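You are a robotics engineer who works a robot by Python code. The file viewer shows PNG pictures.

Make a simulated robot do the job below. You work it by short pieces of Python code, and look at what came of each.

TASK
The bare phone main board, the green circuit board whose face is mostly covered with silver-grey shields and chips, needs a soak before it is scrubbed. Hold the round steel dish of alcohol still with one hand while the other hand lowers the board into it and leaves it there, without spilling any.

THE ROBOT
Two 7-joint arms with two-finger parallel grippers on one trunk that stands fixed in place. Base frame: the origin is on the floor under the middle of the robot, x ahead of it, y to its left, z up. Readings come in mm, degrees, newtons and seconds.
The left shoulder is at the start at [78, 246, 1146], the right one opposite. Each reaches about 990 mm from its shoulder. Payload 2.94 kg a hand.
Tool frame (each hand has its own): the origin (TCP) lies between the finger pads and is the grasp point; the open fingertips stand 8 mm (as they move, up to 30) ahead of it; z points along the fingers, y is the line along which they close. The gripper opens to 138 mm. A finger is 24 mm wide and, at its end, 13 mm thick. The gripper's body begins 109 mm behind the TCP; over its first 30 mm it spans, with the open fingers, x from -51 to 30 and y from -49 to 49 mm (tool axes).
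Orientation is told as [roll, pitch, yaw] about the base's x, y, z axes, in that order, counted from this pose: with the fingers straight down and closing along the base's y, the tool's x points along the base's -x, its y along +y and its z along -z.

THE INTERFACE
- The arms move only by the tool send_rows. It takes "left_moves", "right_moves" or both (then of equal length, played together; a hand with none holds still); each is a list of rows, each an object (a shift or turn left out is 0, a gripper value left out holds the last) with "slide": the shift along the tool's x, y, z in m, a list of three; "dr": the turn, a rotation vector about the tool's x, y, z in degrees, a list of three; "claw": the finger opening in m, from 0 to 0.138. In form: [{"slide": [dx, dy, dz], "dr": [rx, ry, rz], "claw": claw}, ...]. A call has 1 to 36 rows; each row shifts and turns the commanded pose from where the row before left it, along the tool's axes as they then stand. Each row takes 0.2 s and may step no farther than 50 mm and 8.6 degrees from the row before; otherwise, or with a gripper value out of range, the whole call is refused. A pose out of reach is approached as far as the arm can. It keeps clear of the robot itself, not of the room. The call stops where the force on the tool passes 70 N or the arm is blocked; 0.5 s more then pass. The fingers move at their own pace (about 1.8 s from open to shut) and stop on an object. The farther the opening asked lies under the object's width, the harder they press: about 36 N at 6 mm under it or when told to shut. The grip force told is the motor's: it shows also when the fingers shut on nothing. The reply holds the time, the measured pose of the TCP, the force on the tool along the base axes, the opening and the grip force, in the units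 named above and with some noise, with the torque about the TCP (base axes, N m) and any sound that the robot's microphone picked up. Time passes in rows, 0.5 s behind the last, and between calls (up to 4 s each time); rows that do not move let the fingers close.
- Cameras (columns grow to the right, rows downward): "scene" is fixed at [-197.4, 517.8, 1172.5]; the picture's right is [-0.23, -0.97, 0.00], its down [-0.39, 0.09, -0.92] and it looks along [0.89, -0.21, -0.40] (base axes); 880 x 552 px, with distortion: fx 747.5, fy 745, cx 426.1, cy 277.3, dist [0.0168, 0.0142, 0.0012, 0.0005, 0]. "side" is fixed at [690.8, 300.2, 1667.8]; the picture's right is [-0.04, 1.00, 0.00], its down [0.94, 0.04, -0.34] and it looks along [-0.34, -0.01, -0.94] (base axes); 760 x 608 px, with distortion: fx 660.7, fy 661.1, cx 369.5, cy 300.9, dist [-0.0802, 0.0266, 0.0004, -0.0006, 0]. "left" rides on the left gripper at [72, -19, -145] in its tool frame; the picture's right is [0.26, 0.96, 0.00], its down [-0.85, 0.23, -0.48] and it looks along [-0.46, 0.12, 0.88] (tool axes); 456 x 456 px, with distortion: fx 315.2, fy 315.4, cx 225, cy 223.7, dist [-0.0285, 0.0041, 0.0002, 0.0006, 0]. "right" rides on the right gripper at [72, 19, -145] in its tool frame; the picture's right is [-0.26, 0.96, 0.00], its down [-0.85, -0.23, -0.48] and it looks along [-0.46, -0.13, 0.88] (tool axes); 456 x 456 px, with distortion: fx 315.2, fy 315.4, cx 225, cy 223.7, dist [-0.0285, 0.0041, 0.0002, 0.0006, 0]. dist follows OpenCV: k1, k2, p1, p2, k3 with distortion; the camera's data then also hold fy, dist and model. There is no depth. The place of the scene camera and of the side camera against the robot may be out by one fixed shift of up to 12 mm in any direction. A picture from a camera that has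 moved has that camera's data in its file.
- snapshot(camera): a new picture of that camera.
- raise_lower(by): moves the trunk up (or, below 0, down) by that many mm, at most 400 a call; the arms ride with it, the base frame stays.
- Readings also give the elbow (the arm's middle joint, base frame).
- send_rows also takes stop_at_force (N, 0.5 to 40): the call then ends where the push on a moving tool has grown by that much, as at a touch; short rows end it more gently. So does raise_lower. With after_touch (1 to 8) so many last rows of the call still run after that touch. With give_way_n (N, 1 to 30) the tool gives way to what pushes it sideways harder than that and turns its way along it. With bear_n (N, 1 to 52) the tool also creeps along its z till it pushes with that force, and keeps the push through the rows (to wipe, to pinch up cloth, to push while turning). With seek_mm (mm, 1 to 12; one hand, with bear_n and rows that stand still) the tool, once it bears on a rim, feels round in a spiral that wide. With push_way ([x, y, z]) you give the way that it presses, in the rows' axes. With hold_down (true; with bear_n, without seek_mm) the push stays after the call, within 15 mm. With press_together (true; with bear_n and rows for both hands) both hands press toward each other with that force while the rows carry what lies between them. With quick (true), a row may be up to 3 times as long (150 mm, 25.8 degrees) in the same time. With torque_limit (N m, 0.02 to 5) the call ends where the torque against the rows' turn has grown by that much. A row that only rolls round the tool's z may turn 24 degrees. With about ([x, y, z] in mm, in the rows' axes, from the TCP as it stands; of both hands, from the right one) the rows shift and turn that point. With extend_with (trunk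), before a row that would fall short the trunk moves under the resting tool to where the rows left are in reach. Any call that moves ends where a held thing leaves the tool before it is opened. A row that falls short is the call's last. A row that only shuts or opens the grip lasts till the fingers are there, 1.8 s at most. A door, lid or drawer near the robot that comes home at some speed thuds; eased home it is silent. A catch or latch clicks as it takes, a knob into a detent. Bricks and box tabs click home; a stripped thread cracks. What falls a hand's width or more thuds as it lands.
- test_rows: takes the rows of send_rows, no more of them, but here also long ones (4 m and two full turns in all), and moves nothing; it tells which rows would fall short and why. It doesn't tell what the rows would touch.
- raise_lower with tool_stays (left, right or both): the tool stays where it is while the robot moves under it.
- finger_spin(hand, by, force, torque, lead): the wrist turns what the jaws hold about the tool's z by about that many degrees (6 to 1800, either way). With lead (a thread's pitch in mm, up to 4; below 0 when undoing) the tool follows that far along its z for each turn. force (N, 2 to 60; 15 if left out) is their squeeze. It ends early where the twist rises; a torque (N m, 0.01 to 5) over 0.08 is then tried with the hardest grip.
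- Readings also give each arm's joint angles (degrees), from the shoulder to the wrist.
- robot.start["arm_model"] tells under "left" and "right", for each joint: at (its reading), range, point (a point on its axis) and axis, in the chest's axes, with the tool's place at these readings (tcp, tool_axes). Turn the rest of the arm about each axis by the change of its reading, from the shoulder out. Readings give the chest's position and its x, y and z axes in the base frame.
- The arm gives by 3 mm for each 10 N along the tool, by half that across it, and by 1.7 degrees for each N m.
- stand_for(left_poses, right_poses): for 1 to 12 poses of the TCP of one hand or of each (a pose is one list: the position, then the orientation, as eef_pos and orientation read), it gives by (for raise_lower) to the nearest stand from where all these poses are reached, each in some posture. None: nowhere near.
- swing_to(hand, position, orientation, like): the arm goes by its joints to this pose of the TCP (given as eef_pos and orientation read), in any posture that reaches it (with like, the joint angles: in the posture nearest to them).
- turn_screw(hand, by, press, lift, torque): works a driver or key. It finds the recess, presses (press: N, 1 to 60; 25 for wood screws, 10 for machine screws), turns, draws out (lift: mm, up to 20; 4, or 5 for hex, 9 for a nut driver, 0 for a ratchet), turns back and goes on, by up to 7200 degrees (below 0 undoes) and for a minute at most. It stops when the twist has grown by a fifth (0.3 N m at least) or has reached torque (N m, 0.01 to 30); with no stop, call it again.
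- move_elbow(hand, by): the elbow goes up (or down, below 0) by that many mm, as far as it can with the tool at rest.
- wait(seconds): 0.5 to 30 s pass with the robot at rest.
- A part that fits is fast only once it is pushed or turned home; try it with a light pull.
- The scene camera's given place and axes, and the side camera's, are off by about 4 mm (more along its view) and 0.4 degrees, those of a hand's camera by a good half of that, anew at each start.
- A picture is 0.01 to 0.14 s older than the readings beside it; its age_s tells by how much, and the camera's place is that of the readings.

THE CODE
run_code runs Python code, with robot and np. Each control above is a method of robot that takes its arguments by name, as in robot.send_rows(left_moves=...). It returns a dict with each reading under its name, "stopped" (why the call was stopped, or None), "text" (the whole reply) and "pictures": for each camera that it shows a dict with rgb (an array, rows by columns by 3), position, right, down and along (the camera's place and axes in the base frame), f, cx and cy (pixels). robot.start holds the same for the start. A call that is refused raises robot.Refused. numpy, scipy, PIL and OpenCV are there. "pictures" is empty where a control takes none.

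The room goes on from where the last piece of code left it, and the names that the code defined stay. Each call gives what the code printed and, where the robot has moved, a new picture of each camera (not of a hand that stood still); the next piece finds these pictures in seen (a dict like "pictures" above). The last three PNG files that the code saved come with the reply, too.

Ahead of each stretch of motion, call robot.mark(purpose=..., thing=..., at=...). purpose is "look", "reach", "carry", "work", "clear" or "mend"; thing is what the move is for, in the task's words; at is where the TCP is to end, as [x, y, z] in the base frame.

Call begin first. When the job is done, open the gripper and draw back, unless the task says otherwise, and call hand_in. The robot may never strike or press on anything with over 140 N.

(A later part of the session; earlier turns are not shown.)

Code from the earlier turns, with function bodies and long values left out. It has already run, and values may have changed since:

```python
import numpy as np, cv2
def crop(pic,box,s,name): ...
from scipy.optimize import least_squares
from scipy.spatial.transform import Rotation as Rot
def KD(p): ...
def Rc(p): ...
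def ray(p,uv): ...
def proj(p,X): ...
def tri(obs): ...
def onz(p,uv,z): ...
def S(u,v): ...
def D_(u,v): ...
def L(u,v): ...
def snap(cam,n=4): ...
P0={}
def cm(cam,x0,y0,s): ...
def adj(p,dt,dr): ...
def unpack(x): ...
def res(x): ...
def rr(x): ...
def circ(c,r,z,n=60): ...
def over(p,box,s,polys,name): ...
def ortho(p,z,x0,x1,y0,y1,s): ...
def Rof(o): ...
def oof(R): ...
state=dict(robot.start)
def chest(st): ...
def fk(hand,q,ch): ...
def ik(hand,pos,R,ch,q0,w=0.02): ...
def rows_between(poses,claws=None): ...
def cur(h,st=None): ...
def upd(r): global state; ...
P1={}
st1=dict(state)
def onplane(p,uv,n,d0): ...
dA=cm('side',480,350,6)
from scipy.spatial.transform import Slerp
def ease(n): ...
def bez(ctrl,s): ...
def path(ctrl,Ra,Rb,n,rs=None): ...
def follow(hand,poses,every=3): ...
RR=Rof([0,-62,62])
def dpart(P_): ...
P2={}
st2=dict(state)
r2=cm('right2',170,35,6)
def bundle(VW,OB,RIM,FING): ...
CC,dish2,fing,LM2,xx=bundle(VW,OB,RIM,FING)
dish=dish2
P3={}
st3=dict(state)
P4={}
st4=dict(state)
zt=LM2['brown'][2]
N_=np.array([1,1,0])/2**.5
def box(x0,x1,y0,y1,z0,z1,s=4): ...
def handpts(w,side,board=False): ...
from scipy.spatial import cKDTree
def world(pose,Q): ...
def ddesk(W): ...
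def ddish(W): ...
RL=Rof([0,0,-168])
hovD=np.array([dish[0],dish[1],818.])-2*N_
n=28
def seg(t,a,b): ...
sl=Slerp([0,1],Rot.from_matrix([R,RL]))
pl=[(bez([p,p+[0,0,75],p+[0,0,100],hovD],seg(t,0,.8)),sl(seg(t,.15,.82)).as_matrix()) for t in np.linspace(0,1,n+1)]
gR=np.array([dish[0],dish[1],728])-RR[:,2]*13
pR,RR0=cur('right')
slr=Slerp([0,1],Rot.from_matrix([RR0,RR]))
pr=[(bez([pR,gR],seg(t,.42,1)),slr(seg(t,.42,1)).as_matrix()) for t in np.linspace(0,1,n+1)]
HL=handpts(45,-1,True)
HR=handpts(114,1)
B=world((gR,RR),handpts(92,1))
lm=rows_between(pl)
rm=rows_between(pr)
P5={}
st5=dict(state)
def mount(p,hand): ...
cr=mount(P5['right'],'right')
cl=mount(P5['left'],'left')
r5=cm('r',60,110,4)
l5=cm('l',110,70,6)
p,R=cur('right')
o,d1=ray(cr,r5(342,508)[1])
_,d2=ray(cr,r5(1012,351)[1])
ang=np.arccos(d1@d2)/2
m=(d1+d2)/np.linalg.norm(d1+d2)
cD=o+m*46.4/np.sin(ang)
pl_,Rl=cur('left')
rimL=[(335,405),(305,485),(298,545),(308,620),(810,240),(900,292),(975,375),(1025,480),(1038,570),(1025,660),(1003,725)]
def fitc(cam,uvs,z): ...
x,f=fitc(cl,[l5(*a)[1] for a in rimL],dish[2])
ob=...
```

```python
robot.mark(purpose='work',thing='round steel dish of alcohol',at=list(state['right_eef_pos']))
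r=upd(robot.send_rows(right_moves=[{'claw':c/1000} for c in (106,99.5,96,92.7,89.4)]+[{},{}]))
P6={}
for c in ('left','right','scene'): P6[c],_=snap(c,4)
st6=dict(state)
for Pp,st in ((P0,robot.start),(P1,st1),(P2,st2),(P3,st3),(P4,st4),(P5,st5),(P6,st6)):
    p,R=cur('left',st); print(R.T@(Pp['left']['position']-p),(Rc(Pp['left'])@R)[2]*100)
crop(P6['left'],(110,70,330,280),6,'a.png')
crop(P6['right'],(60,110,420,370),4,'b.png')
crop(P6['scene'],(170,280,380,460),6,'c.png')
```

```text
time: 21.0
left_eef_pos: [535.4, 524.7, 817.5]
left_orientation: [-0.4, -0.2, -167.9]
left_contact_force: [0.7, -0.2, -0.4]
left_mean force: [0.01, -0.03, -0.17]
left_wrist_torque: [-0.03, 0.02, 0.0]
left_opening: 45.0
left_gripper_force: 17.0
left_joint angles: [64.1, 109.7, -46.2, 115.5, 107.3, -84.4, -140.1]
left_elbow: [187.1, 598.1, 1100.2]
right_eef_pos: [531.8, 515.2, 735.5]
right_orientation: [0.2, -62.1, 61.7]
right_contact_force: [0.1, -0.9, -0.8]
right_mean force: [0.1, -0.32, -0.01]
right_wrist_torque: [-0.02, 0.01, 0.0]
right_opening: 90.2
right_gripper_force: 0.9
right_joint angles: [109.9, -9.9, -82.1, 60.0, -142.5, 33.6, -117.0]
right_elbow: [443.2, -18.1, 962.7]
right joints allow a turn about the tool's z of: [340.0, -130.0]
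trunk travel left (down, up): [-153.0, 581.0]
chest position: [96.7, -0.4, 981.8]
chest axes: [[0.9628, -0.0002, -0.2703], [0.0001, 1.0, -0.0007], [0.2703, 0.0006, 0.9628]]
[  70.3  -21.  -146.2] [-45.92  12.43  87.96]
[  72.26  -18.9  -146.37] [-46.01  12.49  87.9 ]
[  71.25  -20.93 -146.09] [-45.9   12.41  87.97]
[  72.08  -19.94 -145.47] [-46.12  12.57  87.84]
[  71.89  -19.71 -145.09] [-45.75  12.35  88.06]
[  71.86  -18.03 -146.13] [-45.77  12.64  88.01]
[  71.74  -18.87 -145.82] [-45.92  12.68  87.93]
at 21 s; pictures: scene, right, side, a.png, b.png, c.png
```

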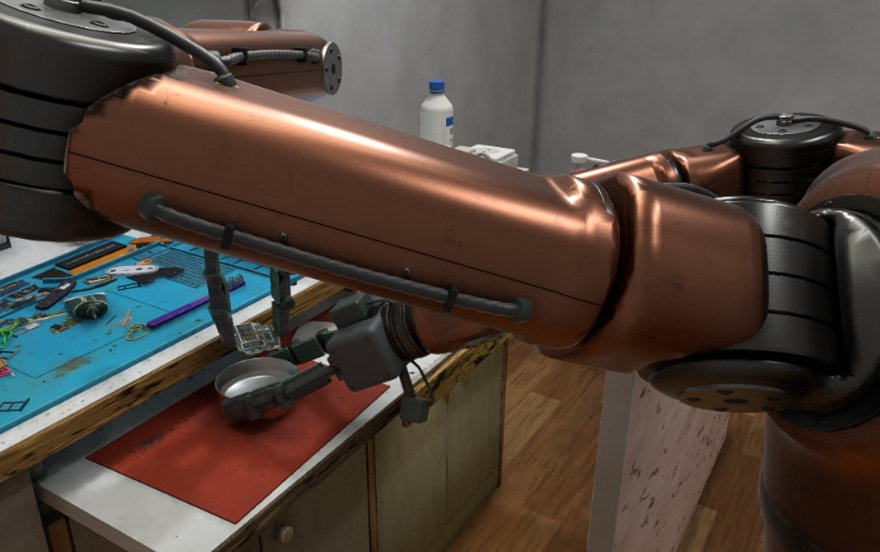

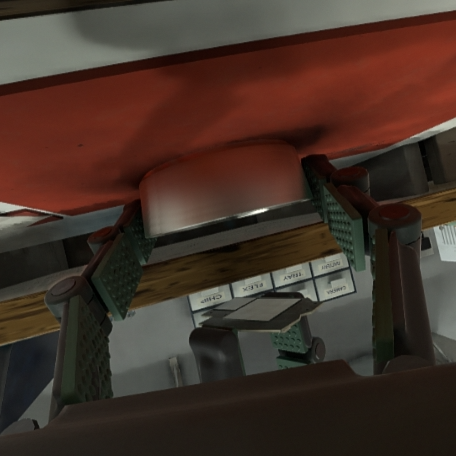

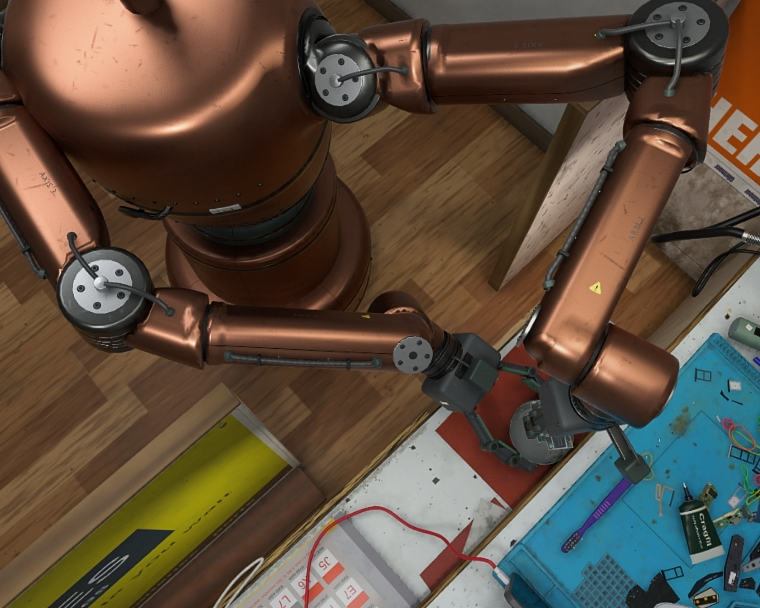

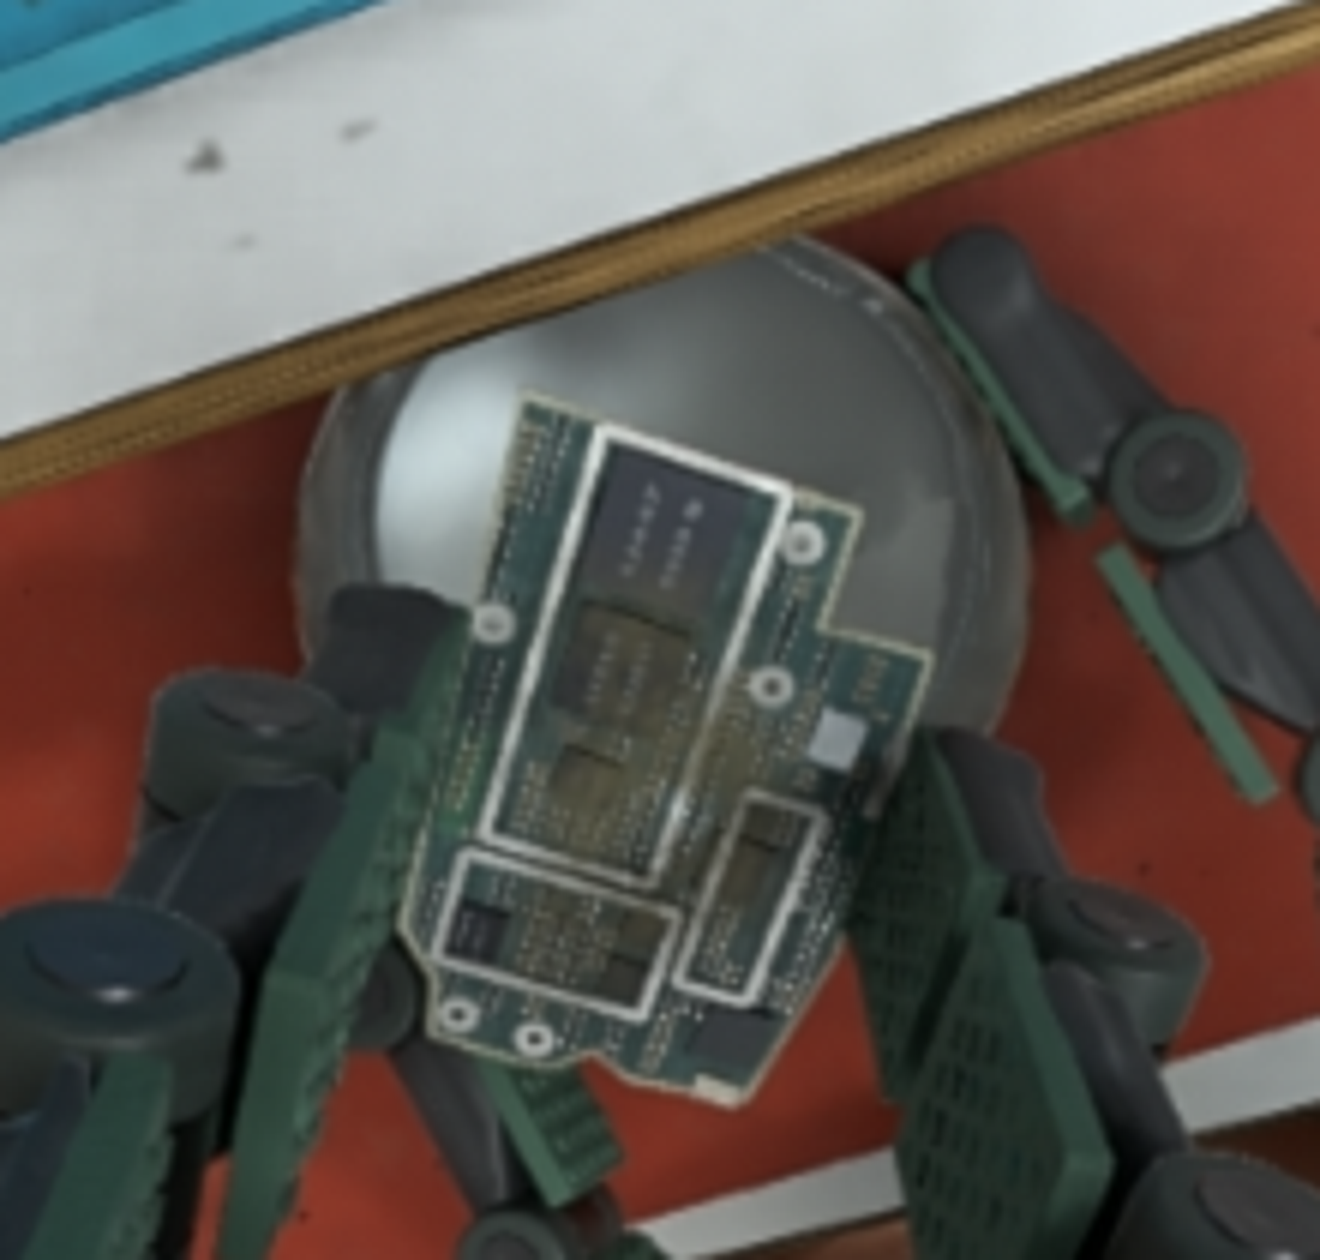

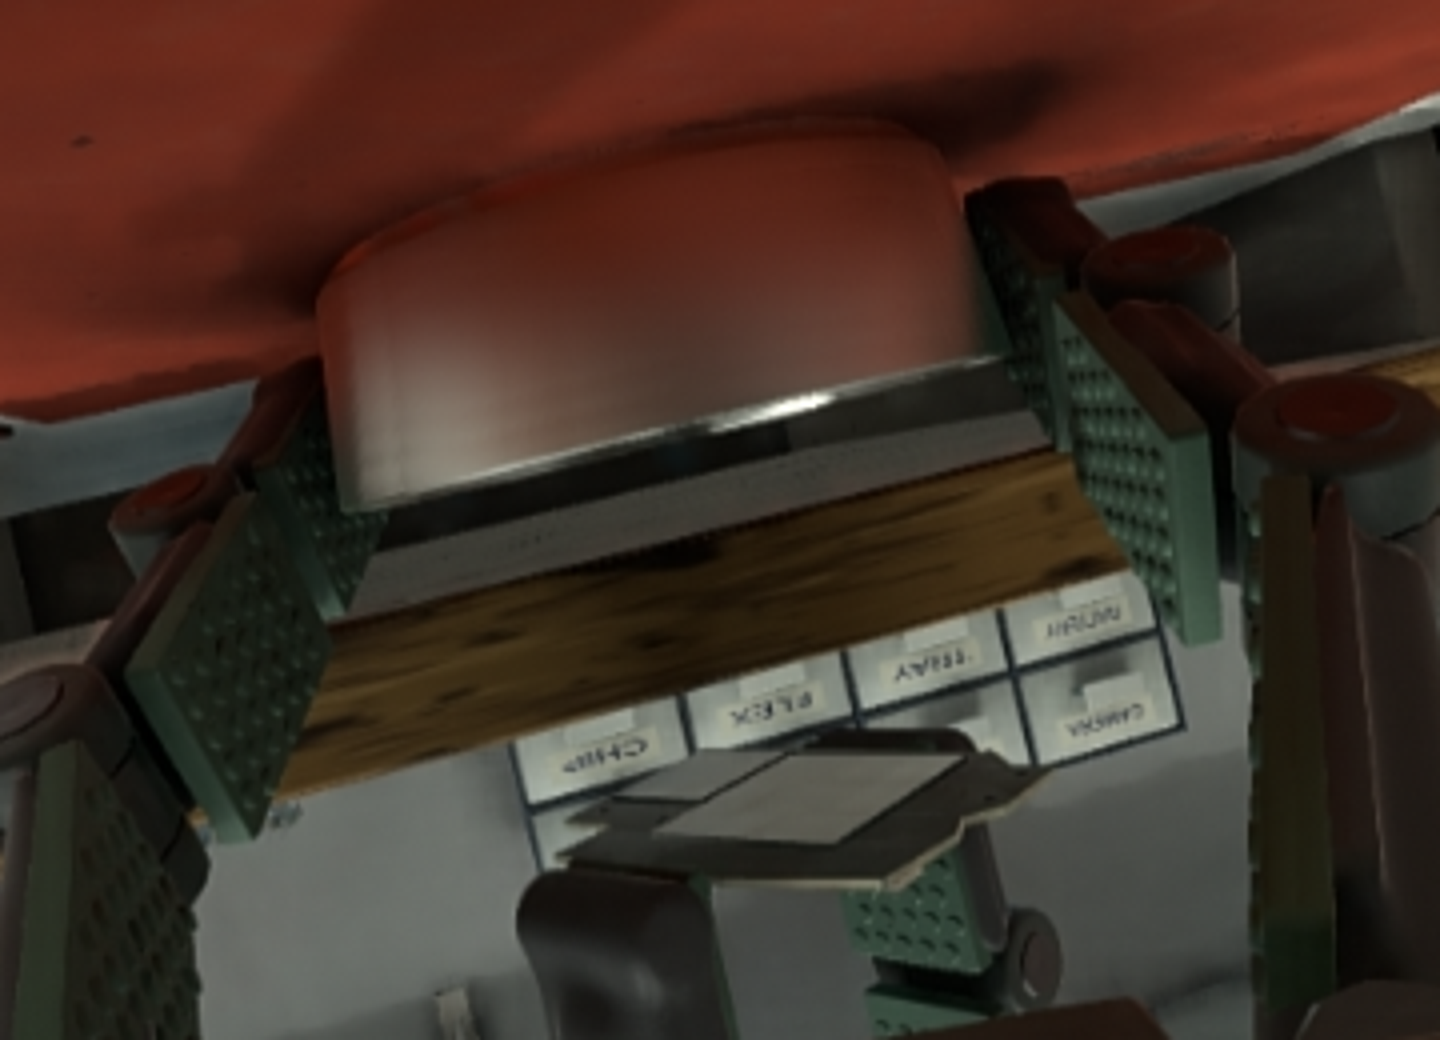

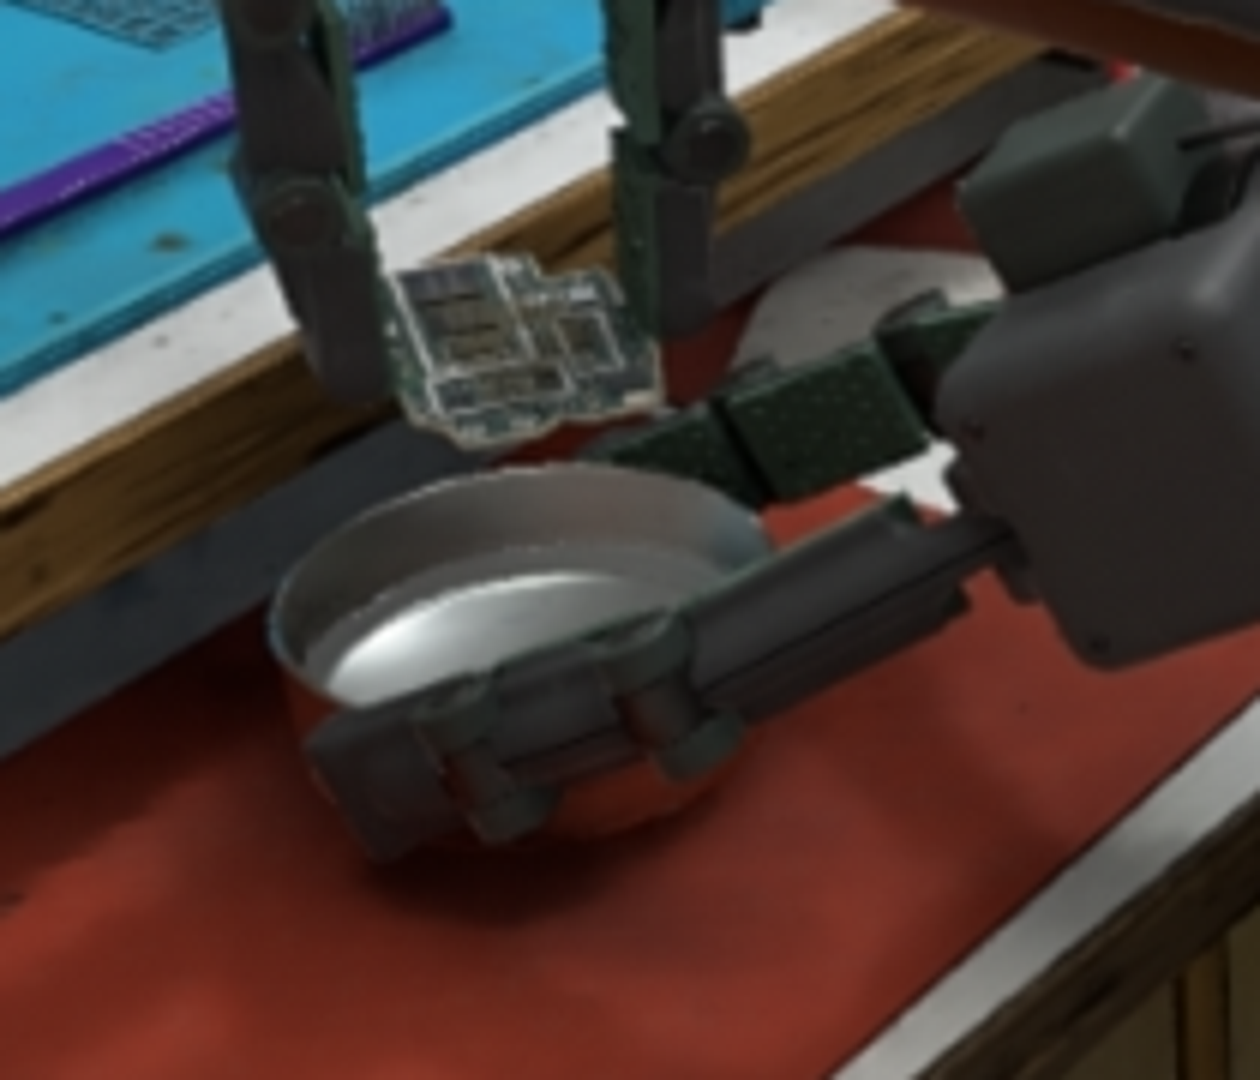

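```python
p2,R2=cur('left',st2); ct=dict(CC['left2']); ct['position']=R2.T@(CC['left2']['position']-p2)
ct['right'],ct['down'],ct['along']=Rc(CC['left2'])@R2
def camL(pic,st):
    p,R=cur('left',st); q=dict(pic); q['position']=p+R@ct['position']; q['right'],q['down'],q['along']=Rc(ct)@R.T; return q
ob=np.array([onz(ct,l5(*a)[1],29.2) for a in ((522,390),(864,510),(934,650),(738,1108),(428,1035),(398,925))]); print(ob,cv2.minEnclosingCircle(ob[:,:2].astype(np.float32)))
c6=camL(P6['left'],st6); p,R=cur('left')
rimL=[(333,405),(303,485),(294,565),(303,650),(810,243),(895,294),(965,375),(1018,480),(1031,570),(1020,660),(1000,725)]
x,f=fitc(c6,[l5(*a)[1] for a in rimL],736.8); dT=(np.r_[x[:2],736.8]-p)@R; print(x,f,dT)
aim=np.array([-0.4,-0.9,0])   # tool point put on the dish axis: between finger centre and board centre
tgt=np.r_[x[:2],773]-RL@aim; print(tgt,tgt-p)
assert np.linalg.norm((tgt-p)[:2])<5
pl=[(p,R)]*3+path([p,tgt],R,RL,9)
lm=rows_between(pl); rm=[{'claw':0.0862}]+[{} for _ in lm[1:]]
robot.mark(purpose='carry',thing='phone main board',at=tgt.tolist())
r=upd(robot.send_rows(left_moves=lm,right_moves=rm))
P7={}
for c in ('left','right','scene'): P7[c],_=snap(c,4)
st7=dict(state)
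crop(P7['left'],(110,80,330,290),6,'a.png')
crop(P7['right'],(60,110,420,370),4,'b.png')
crop(P7['scene'],(170,280,380,460),6,'c.png')
```

```text
[[ 33.49 -22.33  29.2 ]
 [ 30.99  11.12  29.2 ]
 [ 19.55  21.89  29.2 ]
 [-36.76  18.03  29.2 ]
 [-36.4  -16.94  29.2 ]
 [-23.94 -22.65  29.2 ]] ((-1.6339435577392578, -2.149662971496582), 40.50877380371094)
[535.06 526.27  45.84] [ 0.09 -0.   -0.14 -0.02  0.25  0.17 -0.4  -0.1  -0.11 -0.12  0.38] [ 0.28 -1.04 80.71]
[535.64 525.47 773.  ] [  0.24   0.77 -44.5 ]
time: 24.3
left_eef_pos: [536.4, 524.7, 773.2]
left_orientation: [-0.2, 0.2, -168.0]
left_contact_force: [-0.4, -0.5, 0.8]
left_wrist_torque: [0.03, -0.01, -0.01]
left_opening: 45.0
left_gripper_force: 16.4
left_joint angles: [60.2, 109.1, -48.8, 117.2, 103.9, -77.9, -139.5]
left_elbow: [190.8, 599.1, 1097.1]
right_eef_pos: [531.9, 514.8, 735.6]
right_orientation: [0.4, -62.1, 61.7]
right_contact_force: [0.9, -0.5, -0.5]
right_wrist_torque: [0.02, 0.03, -0.01]
right_opening: 90.2
right_gripper_force: 18.1
right_joint angles: [109.9, -9.9, -82.1, 60.1, -142.4, 33.6, -117.1]
right_elbow: [444.8, -16.6, 967.7]
left joints allow a turn about the tool's z of: [30.0, -310.0]
right joints allow a turn about the tool's z of: [340.0, -130.0]
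trunk travel left (down, up): [-153.0, 581.0]
chest position: [96.7, -0.3, 981.8]
chest axes: [[0.9628, -0.0002, -0.2703], [0.0, 1.0, -0.0007], [0.2703, 0.0007, 0.9628]]
at 24 s; pictures: scene, left, side, a.png, b.png, c.png
```

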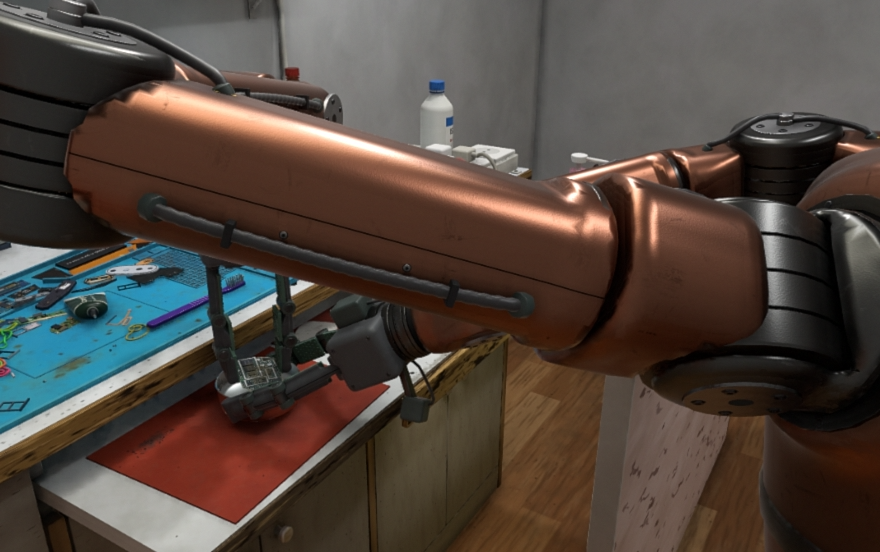

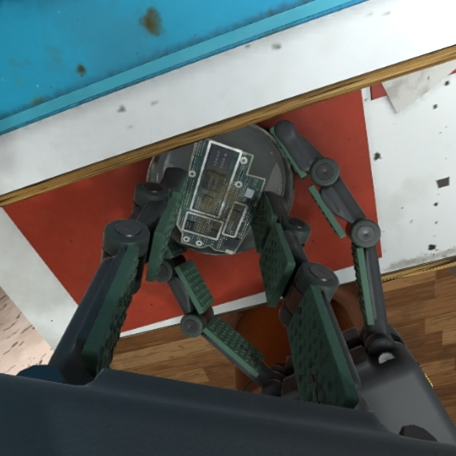

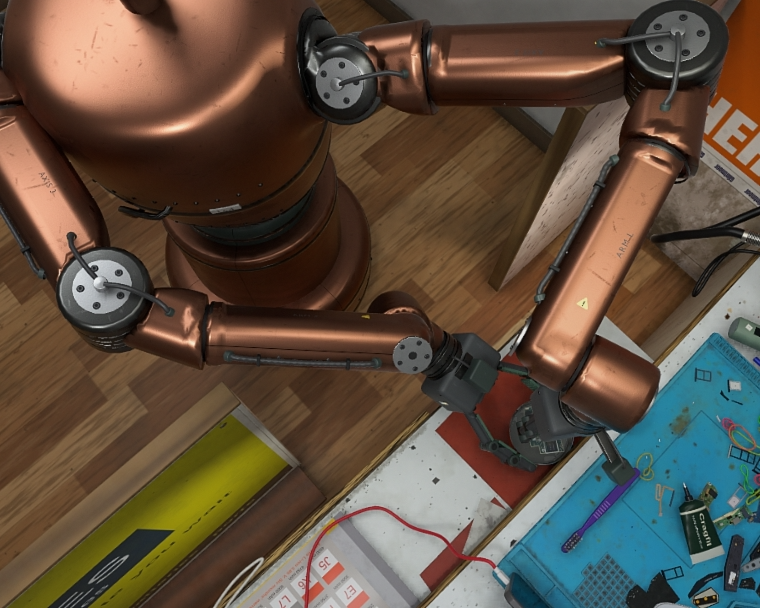

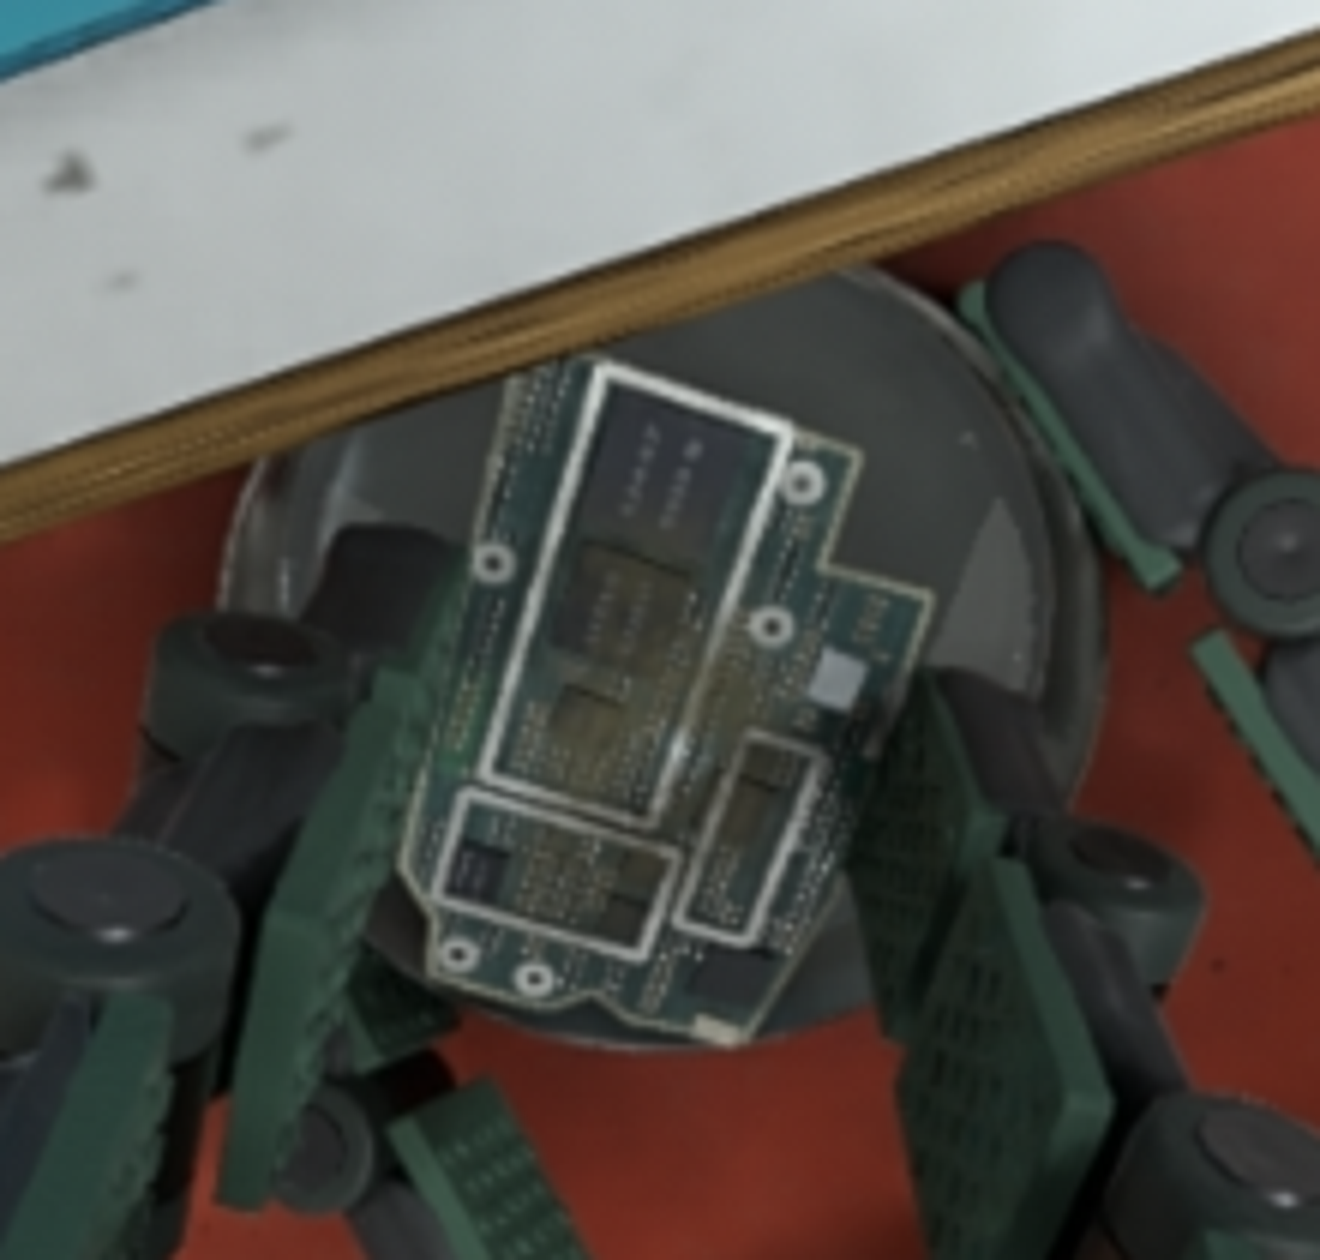

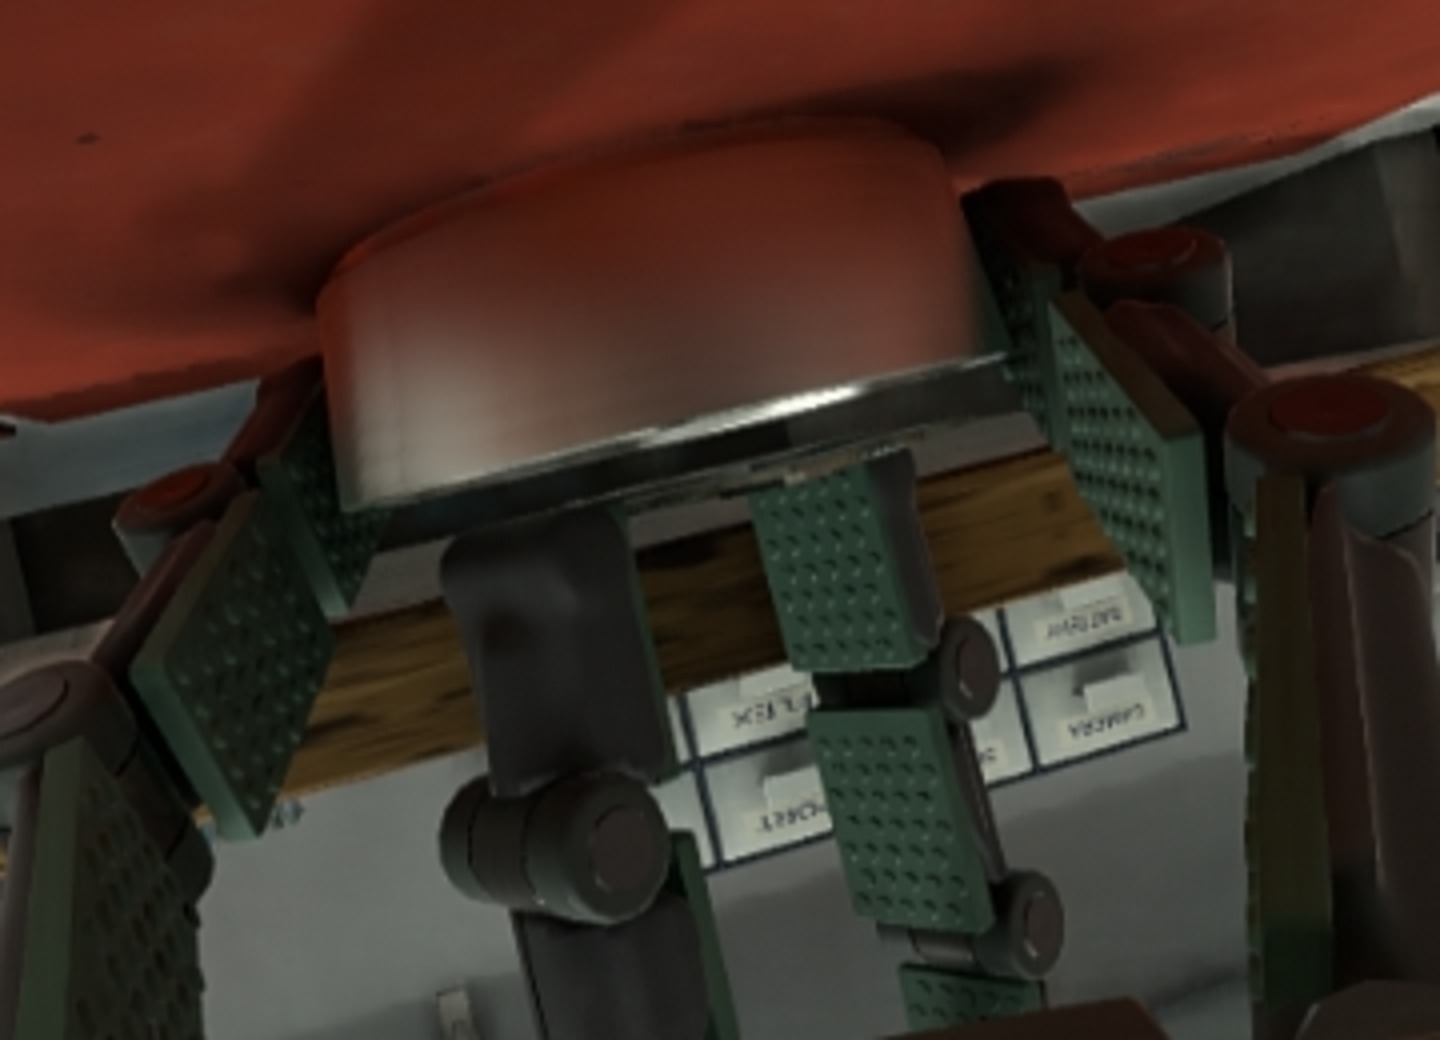

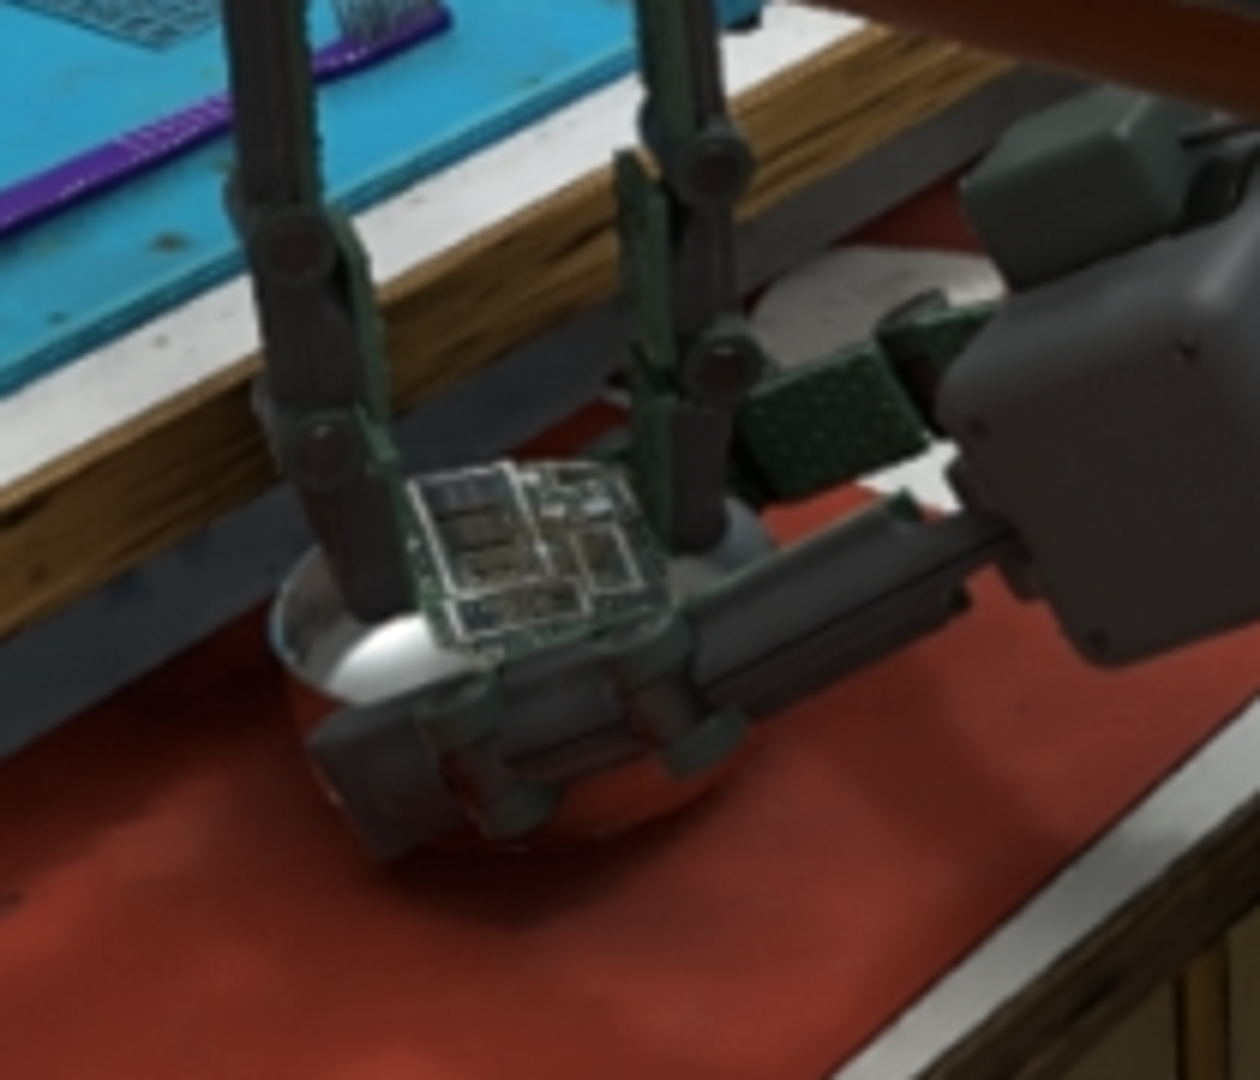

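```python
l7=cm('l',110,80,6)
uvs=[l7(*a)[1] for a in ((256,465),(232,530),(222,600),(850,271),(930,318),(1000,385),(1065,480),(1100,580),(1107,660),(1095,745),(1075,800),(850,1017),(780,1039),(660,1047),(570,1037),(480,1008),(380,955))]
for z in (34.5,35.5,36.5,37.5):
    Q=np.array([onz(ct,uv,z) for uv in uvs]); s=least_squares(lambda x:np.linalg.norm(Q[:,:2]-x[:2],axis=1)-x[2],[0,0,46]); print(z,s.x,np.std(s.fun))
cr=mount(P7['right'],'right'); a_=np.array([np.cos(np.radians(62)),np.sin(np.radians(62)),0])
o,d1=ray(cr,r5(342,511)[1]); _,d2=ray(cr,r5(1008,354)[1]); m=(d1+d2)/np.linalg.norm(d1+d2); cD=o+m*46.4/np.sin(np.arccos(d1@d2)/2)
print(cD)
def radz(a):
    o,d=ray(cr,r5(*a)[1]); t=((cD-o)[:2]@d[:2])/(d[:2]@d[:2]); Xp=o+d*t; return np.linalg.norm((Xp-cD)[:2]).round(1),(Xp[2]-cD[2]).round(1)
print([radz(a) for a in ((342,511),(330,410),(318,305),(326,274),(1008,354),(965,230),(943,155),(920,133))])
print('board',[radz(a) for a in ((700,484),(955,428))],'finger tips',[radz(a) for a in ((440,565),(915,470))],'knuckles',[radz(a) for a in ((440,845),(998,665))])
```

```text
34.5 [ 0.93 -0.52 45.16] 0.4021010154521884
35.5 [ 0.52 -0.42 45.42] 0.40433854475236297
36.5 [ 0.11 -0.33 45.67] 0.4065760740525124
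37.5 [-0.3  -0.23 45.92] 0.40881360335267636
[539.97 527.62 737.02]
[(np.float64(46.4), np.float64(0.0)), (np.float64(44.9), np.float64(-13.3)), (np.float64(43.3), np.float64(-27.4)), (np.float64(41.3), np.float64(-31.3)), (np.float64(46.4), np.float64(0.5)), (np.float64(44.8), np.float64(-16.6)), (np.float64(44.4), np.float64(-26.9)), (np.float64(42.2), np.float64(-30.7))]
board [(np.float64(1.9), np.float64(7.8)), (np.float64(37.6), np.float64(8.4))] finger tips [(np.float64(35.6), np.float64(10.1)), (np.float64(31.1), np.float64(12.7))] knuckles [(np.float64(44.2), np.float64(45.9)), (np.float64(35.7), np.float64(40.7))]
at 24 s; pictures: none, as the robot has not moved
```

```python
p,R=cur('left')
steps=[(0.3,0,2),(0.2,0,3),(0,0,4),(0,0,4),(0,0,4),(0,0,3),(0,0,3),(0,0,2.5),(0,0,2.5),(0,0,2),(0,0,1.5)]+[(0,0,1)]*6
rows=[{'slide':[a/1000 for a in s_]} for s_ in steps]
robot.mark(purpose='carry',thing='phone main board',at=[p[0]+.5,p[1],738.5])
r=upd(robot.send_rows(left_moves=rows,stop_at_force=2.5))
P8={}
for c in ('left','right','scene'): P8[c],_=snap(c,4)
st8=dict(state)
crop(P8['left'],(110,80,330,290),6,'a.png')
crop(P8['right'],(60,110,420,370),4,'b.png')
crop(P8['scene'],(170,280,380,460),6,'c.png')
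```

```text
time: 27.5
left_eef_pos: [537.2, 523.0, 740.6]
left_orientation: [0.3, 0.0, -168.0]
left_contact_force: [1.3, 1.2, -0.6]
left_wrist_torque: [0.08, -0.03, -0.01]
left_opening: 45.0
left_gripper_force: 17.4
left_joint angles: [57.7, 107.6, -50.3, 117.2, 101.5, -74.5, -139.2]
left_elbow: [196.1, 600.6, 1086.3]
right_eef_pos: [531.8, 514.6, 735.6]
right_orientation: [0.5, -62.0, 61.8]
right_contact_force: [0.0, -1.5, -0.3]
right_wrist_torque: [-0.04, 0.0, 0.04]
right_opening: 90.2
right_gripper_force: 17.6
right_joint angles: [109.9, -9.8, -82.2, 60.2, -142.3, 33.6, -117.1]
right_elbow: [444.1, -20.2, 965.3]
left joints allow a turn about the tool's z of: [30.0, -310.0]
trunk travel left (down, up): [-153.0, 581.0]
chest position: [96.7, -0.3, 981.7]
chest axes: [[0.9628, -0.0002, -0.2703], [0.0, 1.0, -0.0007], [0.2703, 0.0007, 0.9628]]
stopped in row 13 (left hand): the force on the tool changed by as much as was asked; the commanded pose now lies on the row's line, as far along as the tool got
at 28 s; pictures: scene, left, side, a.png, b.png, c.png
```

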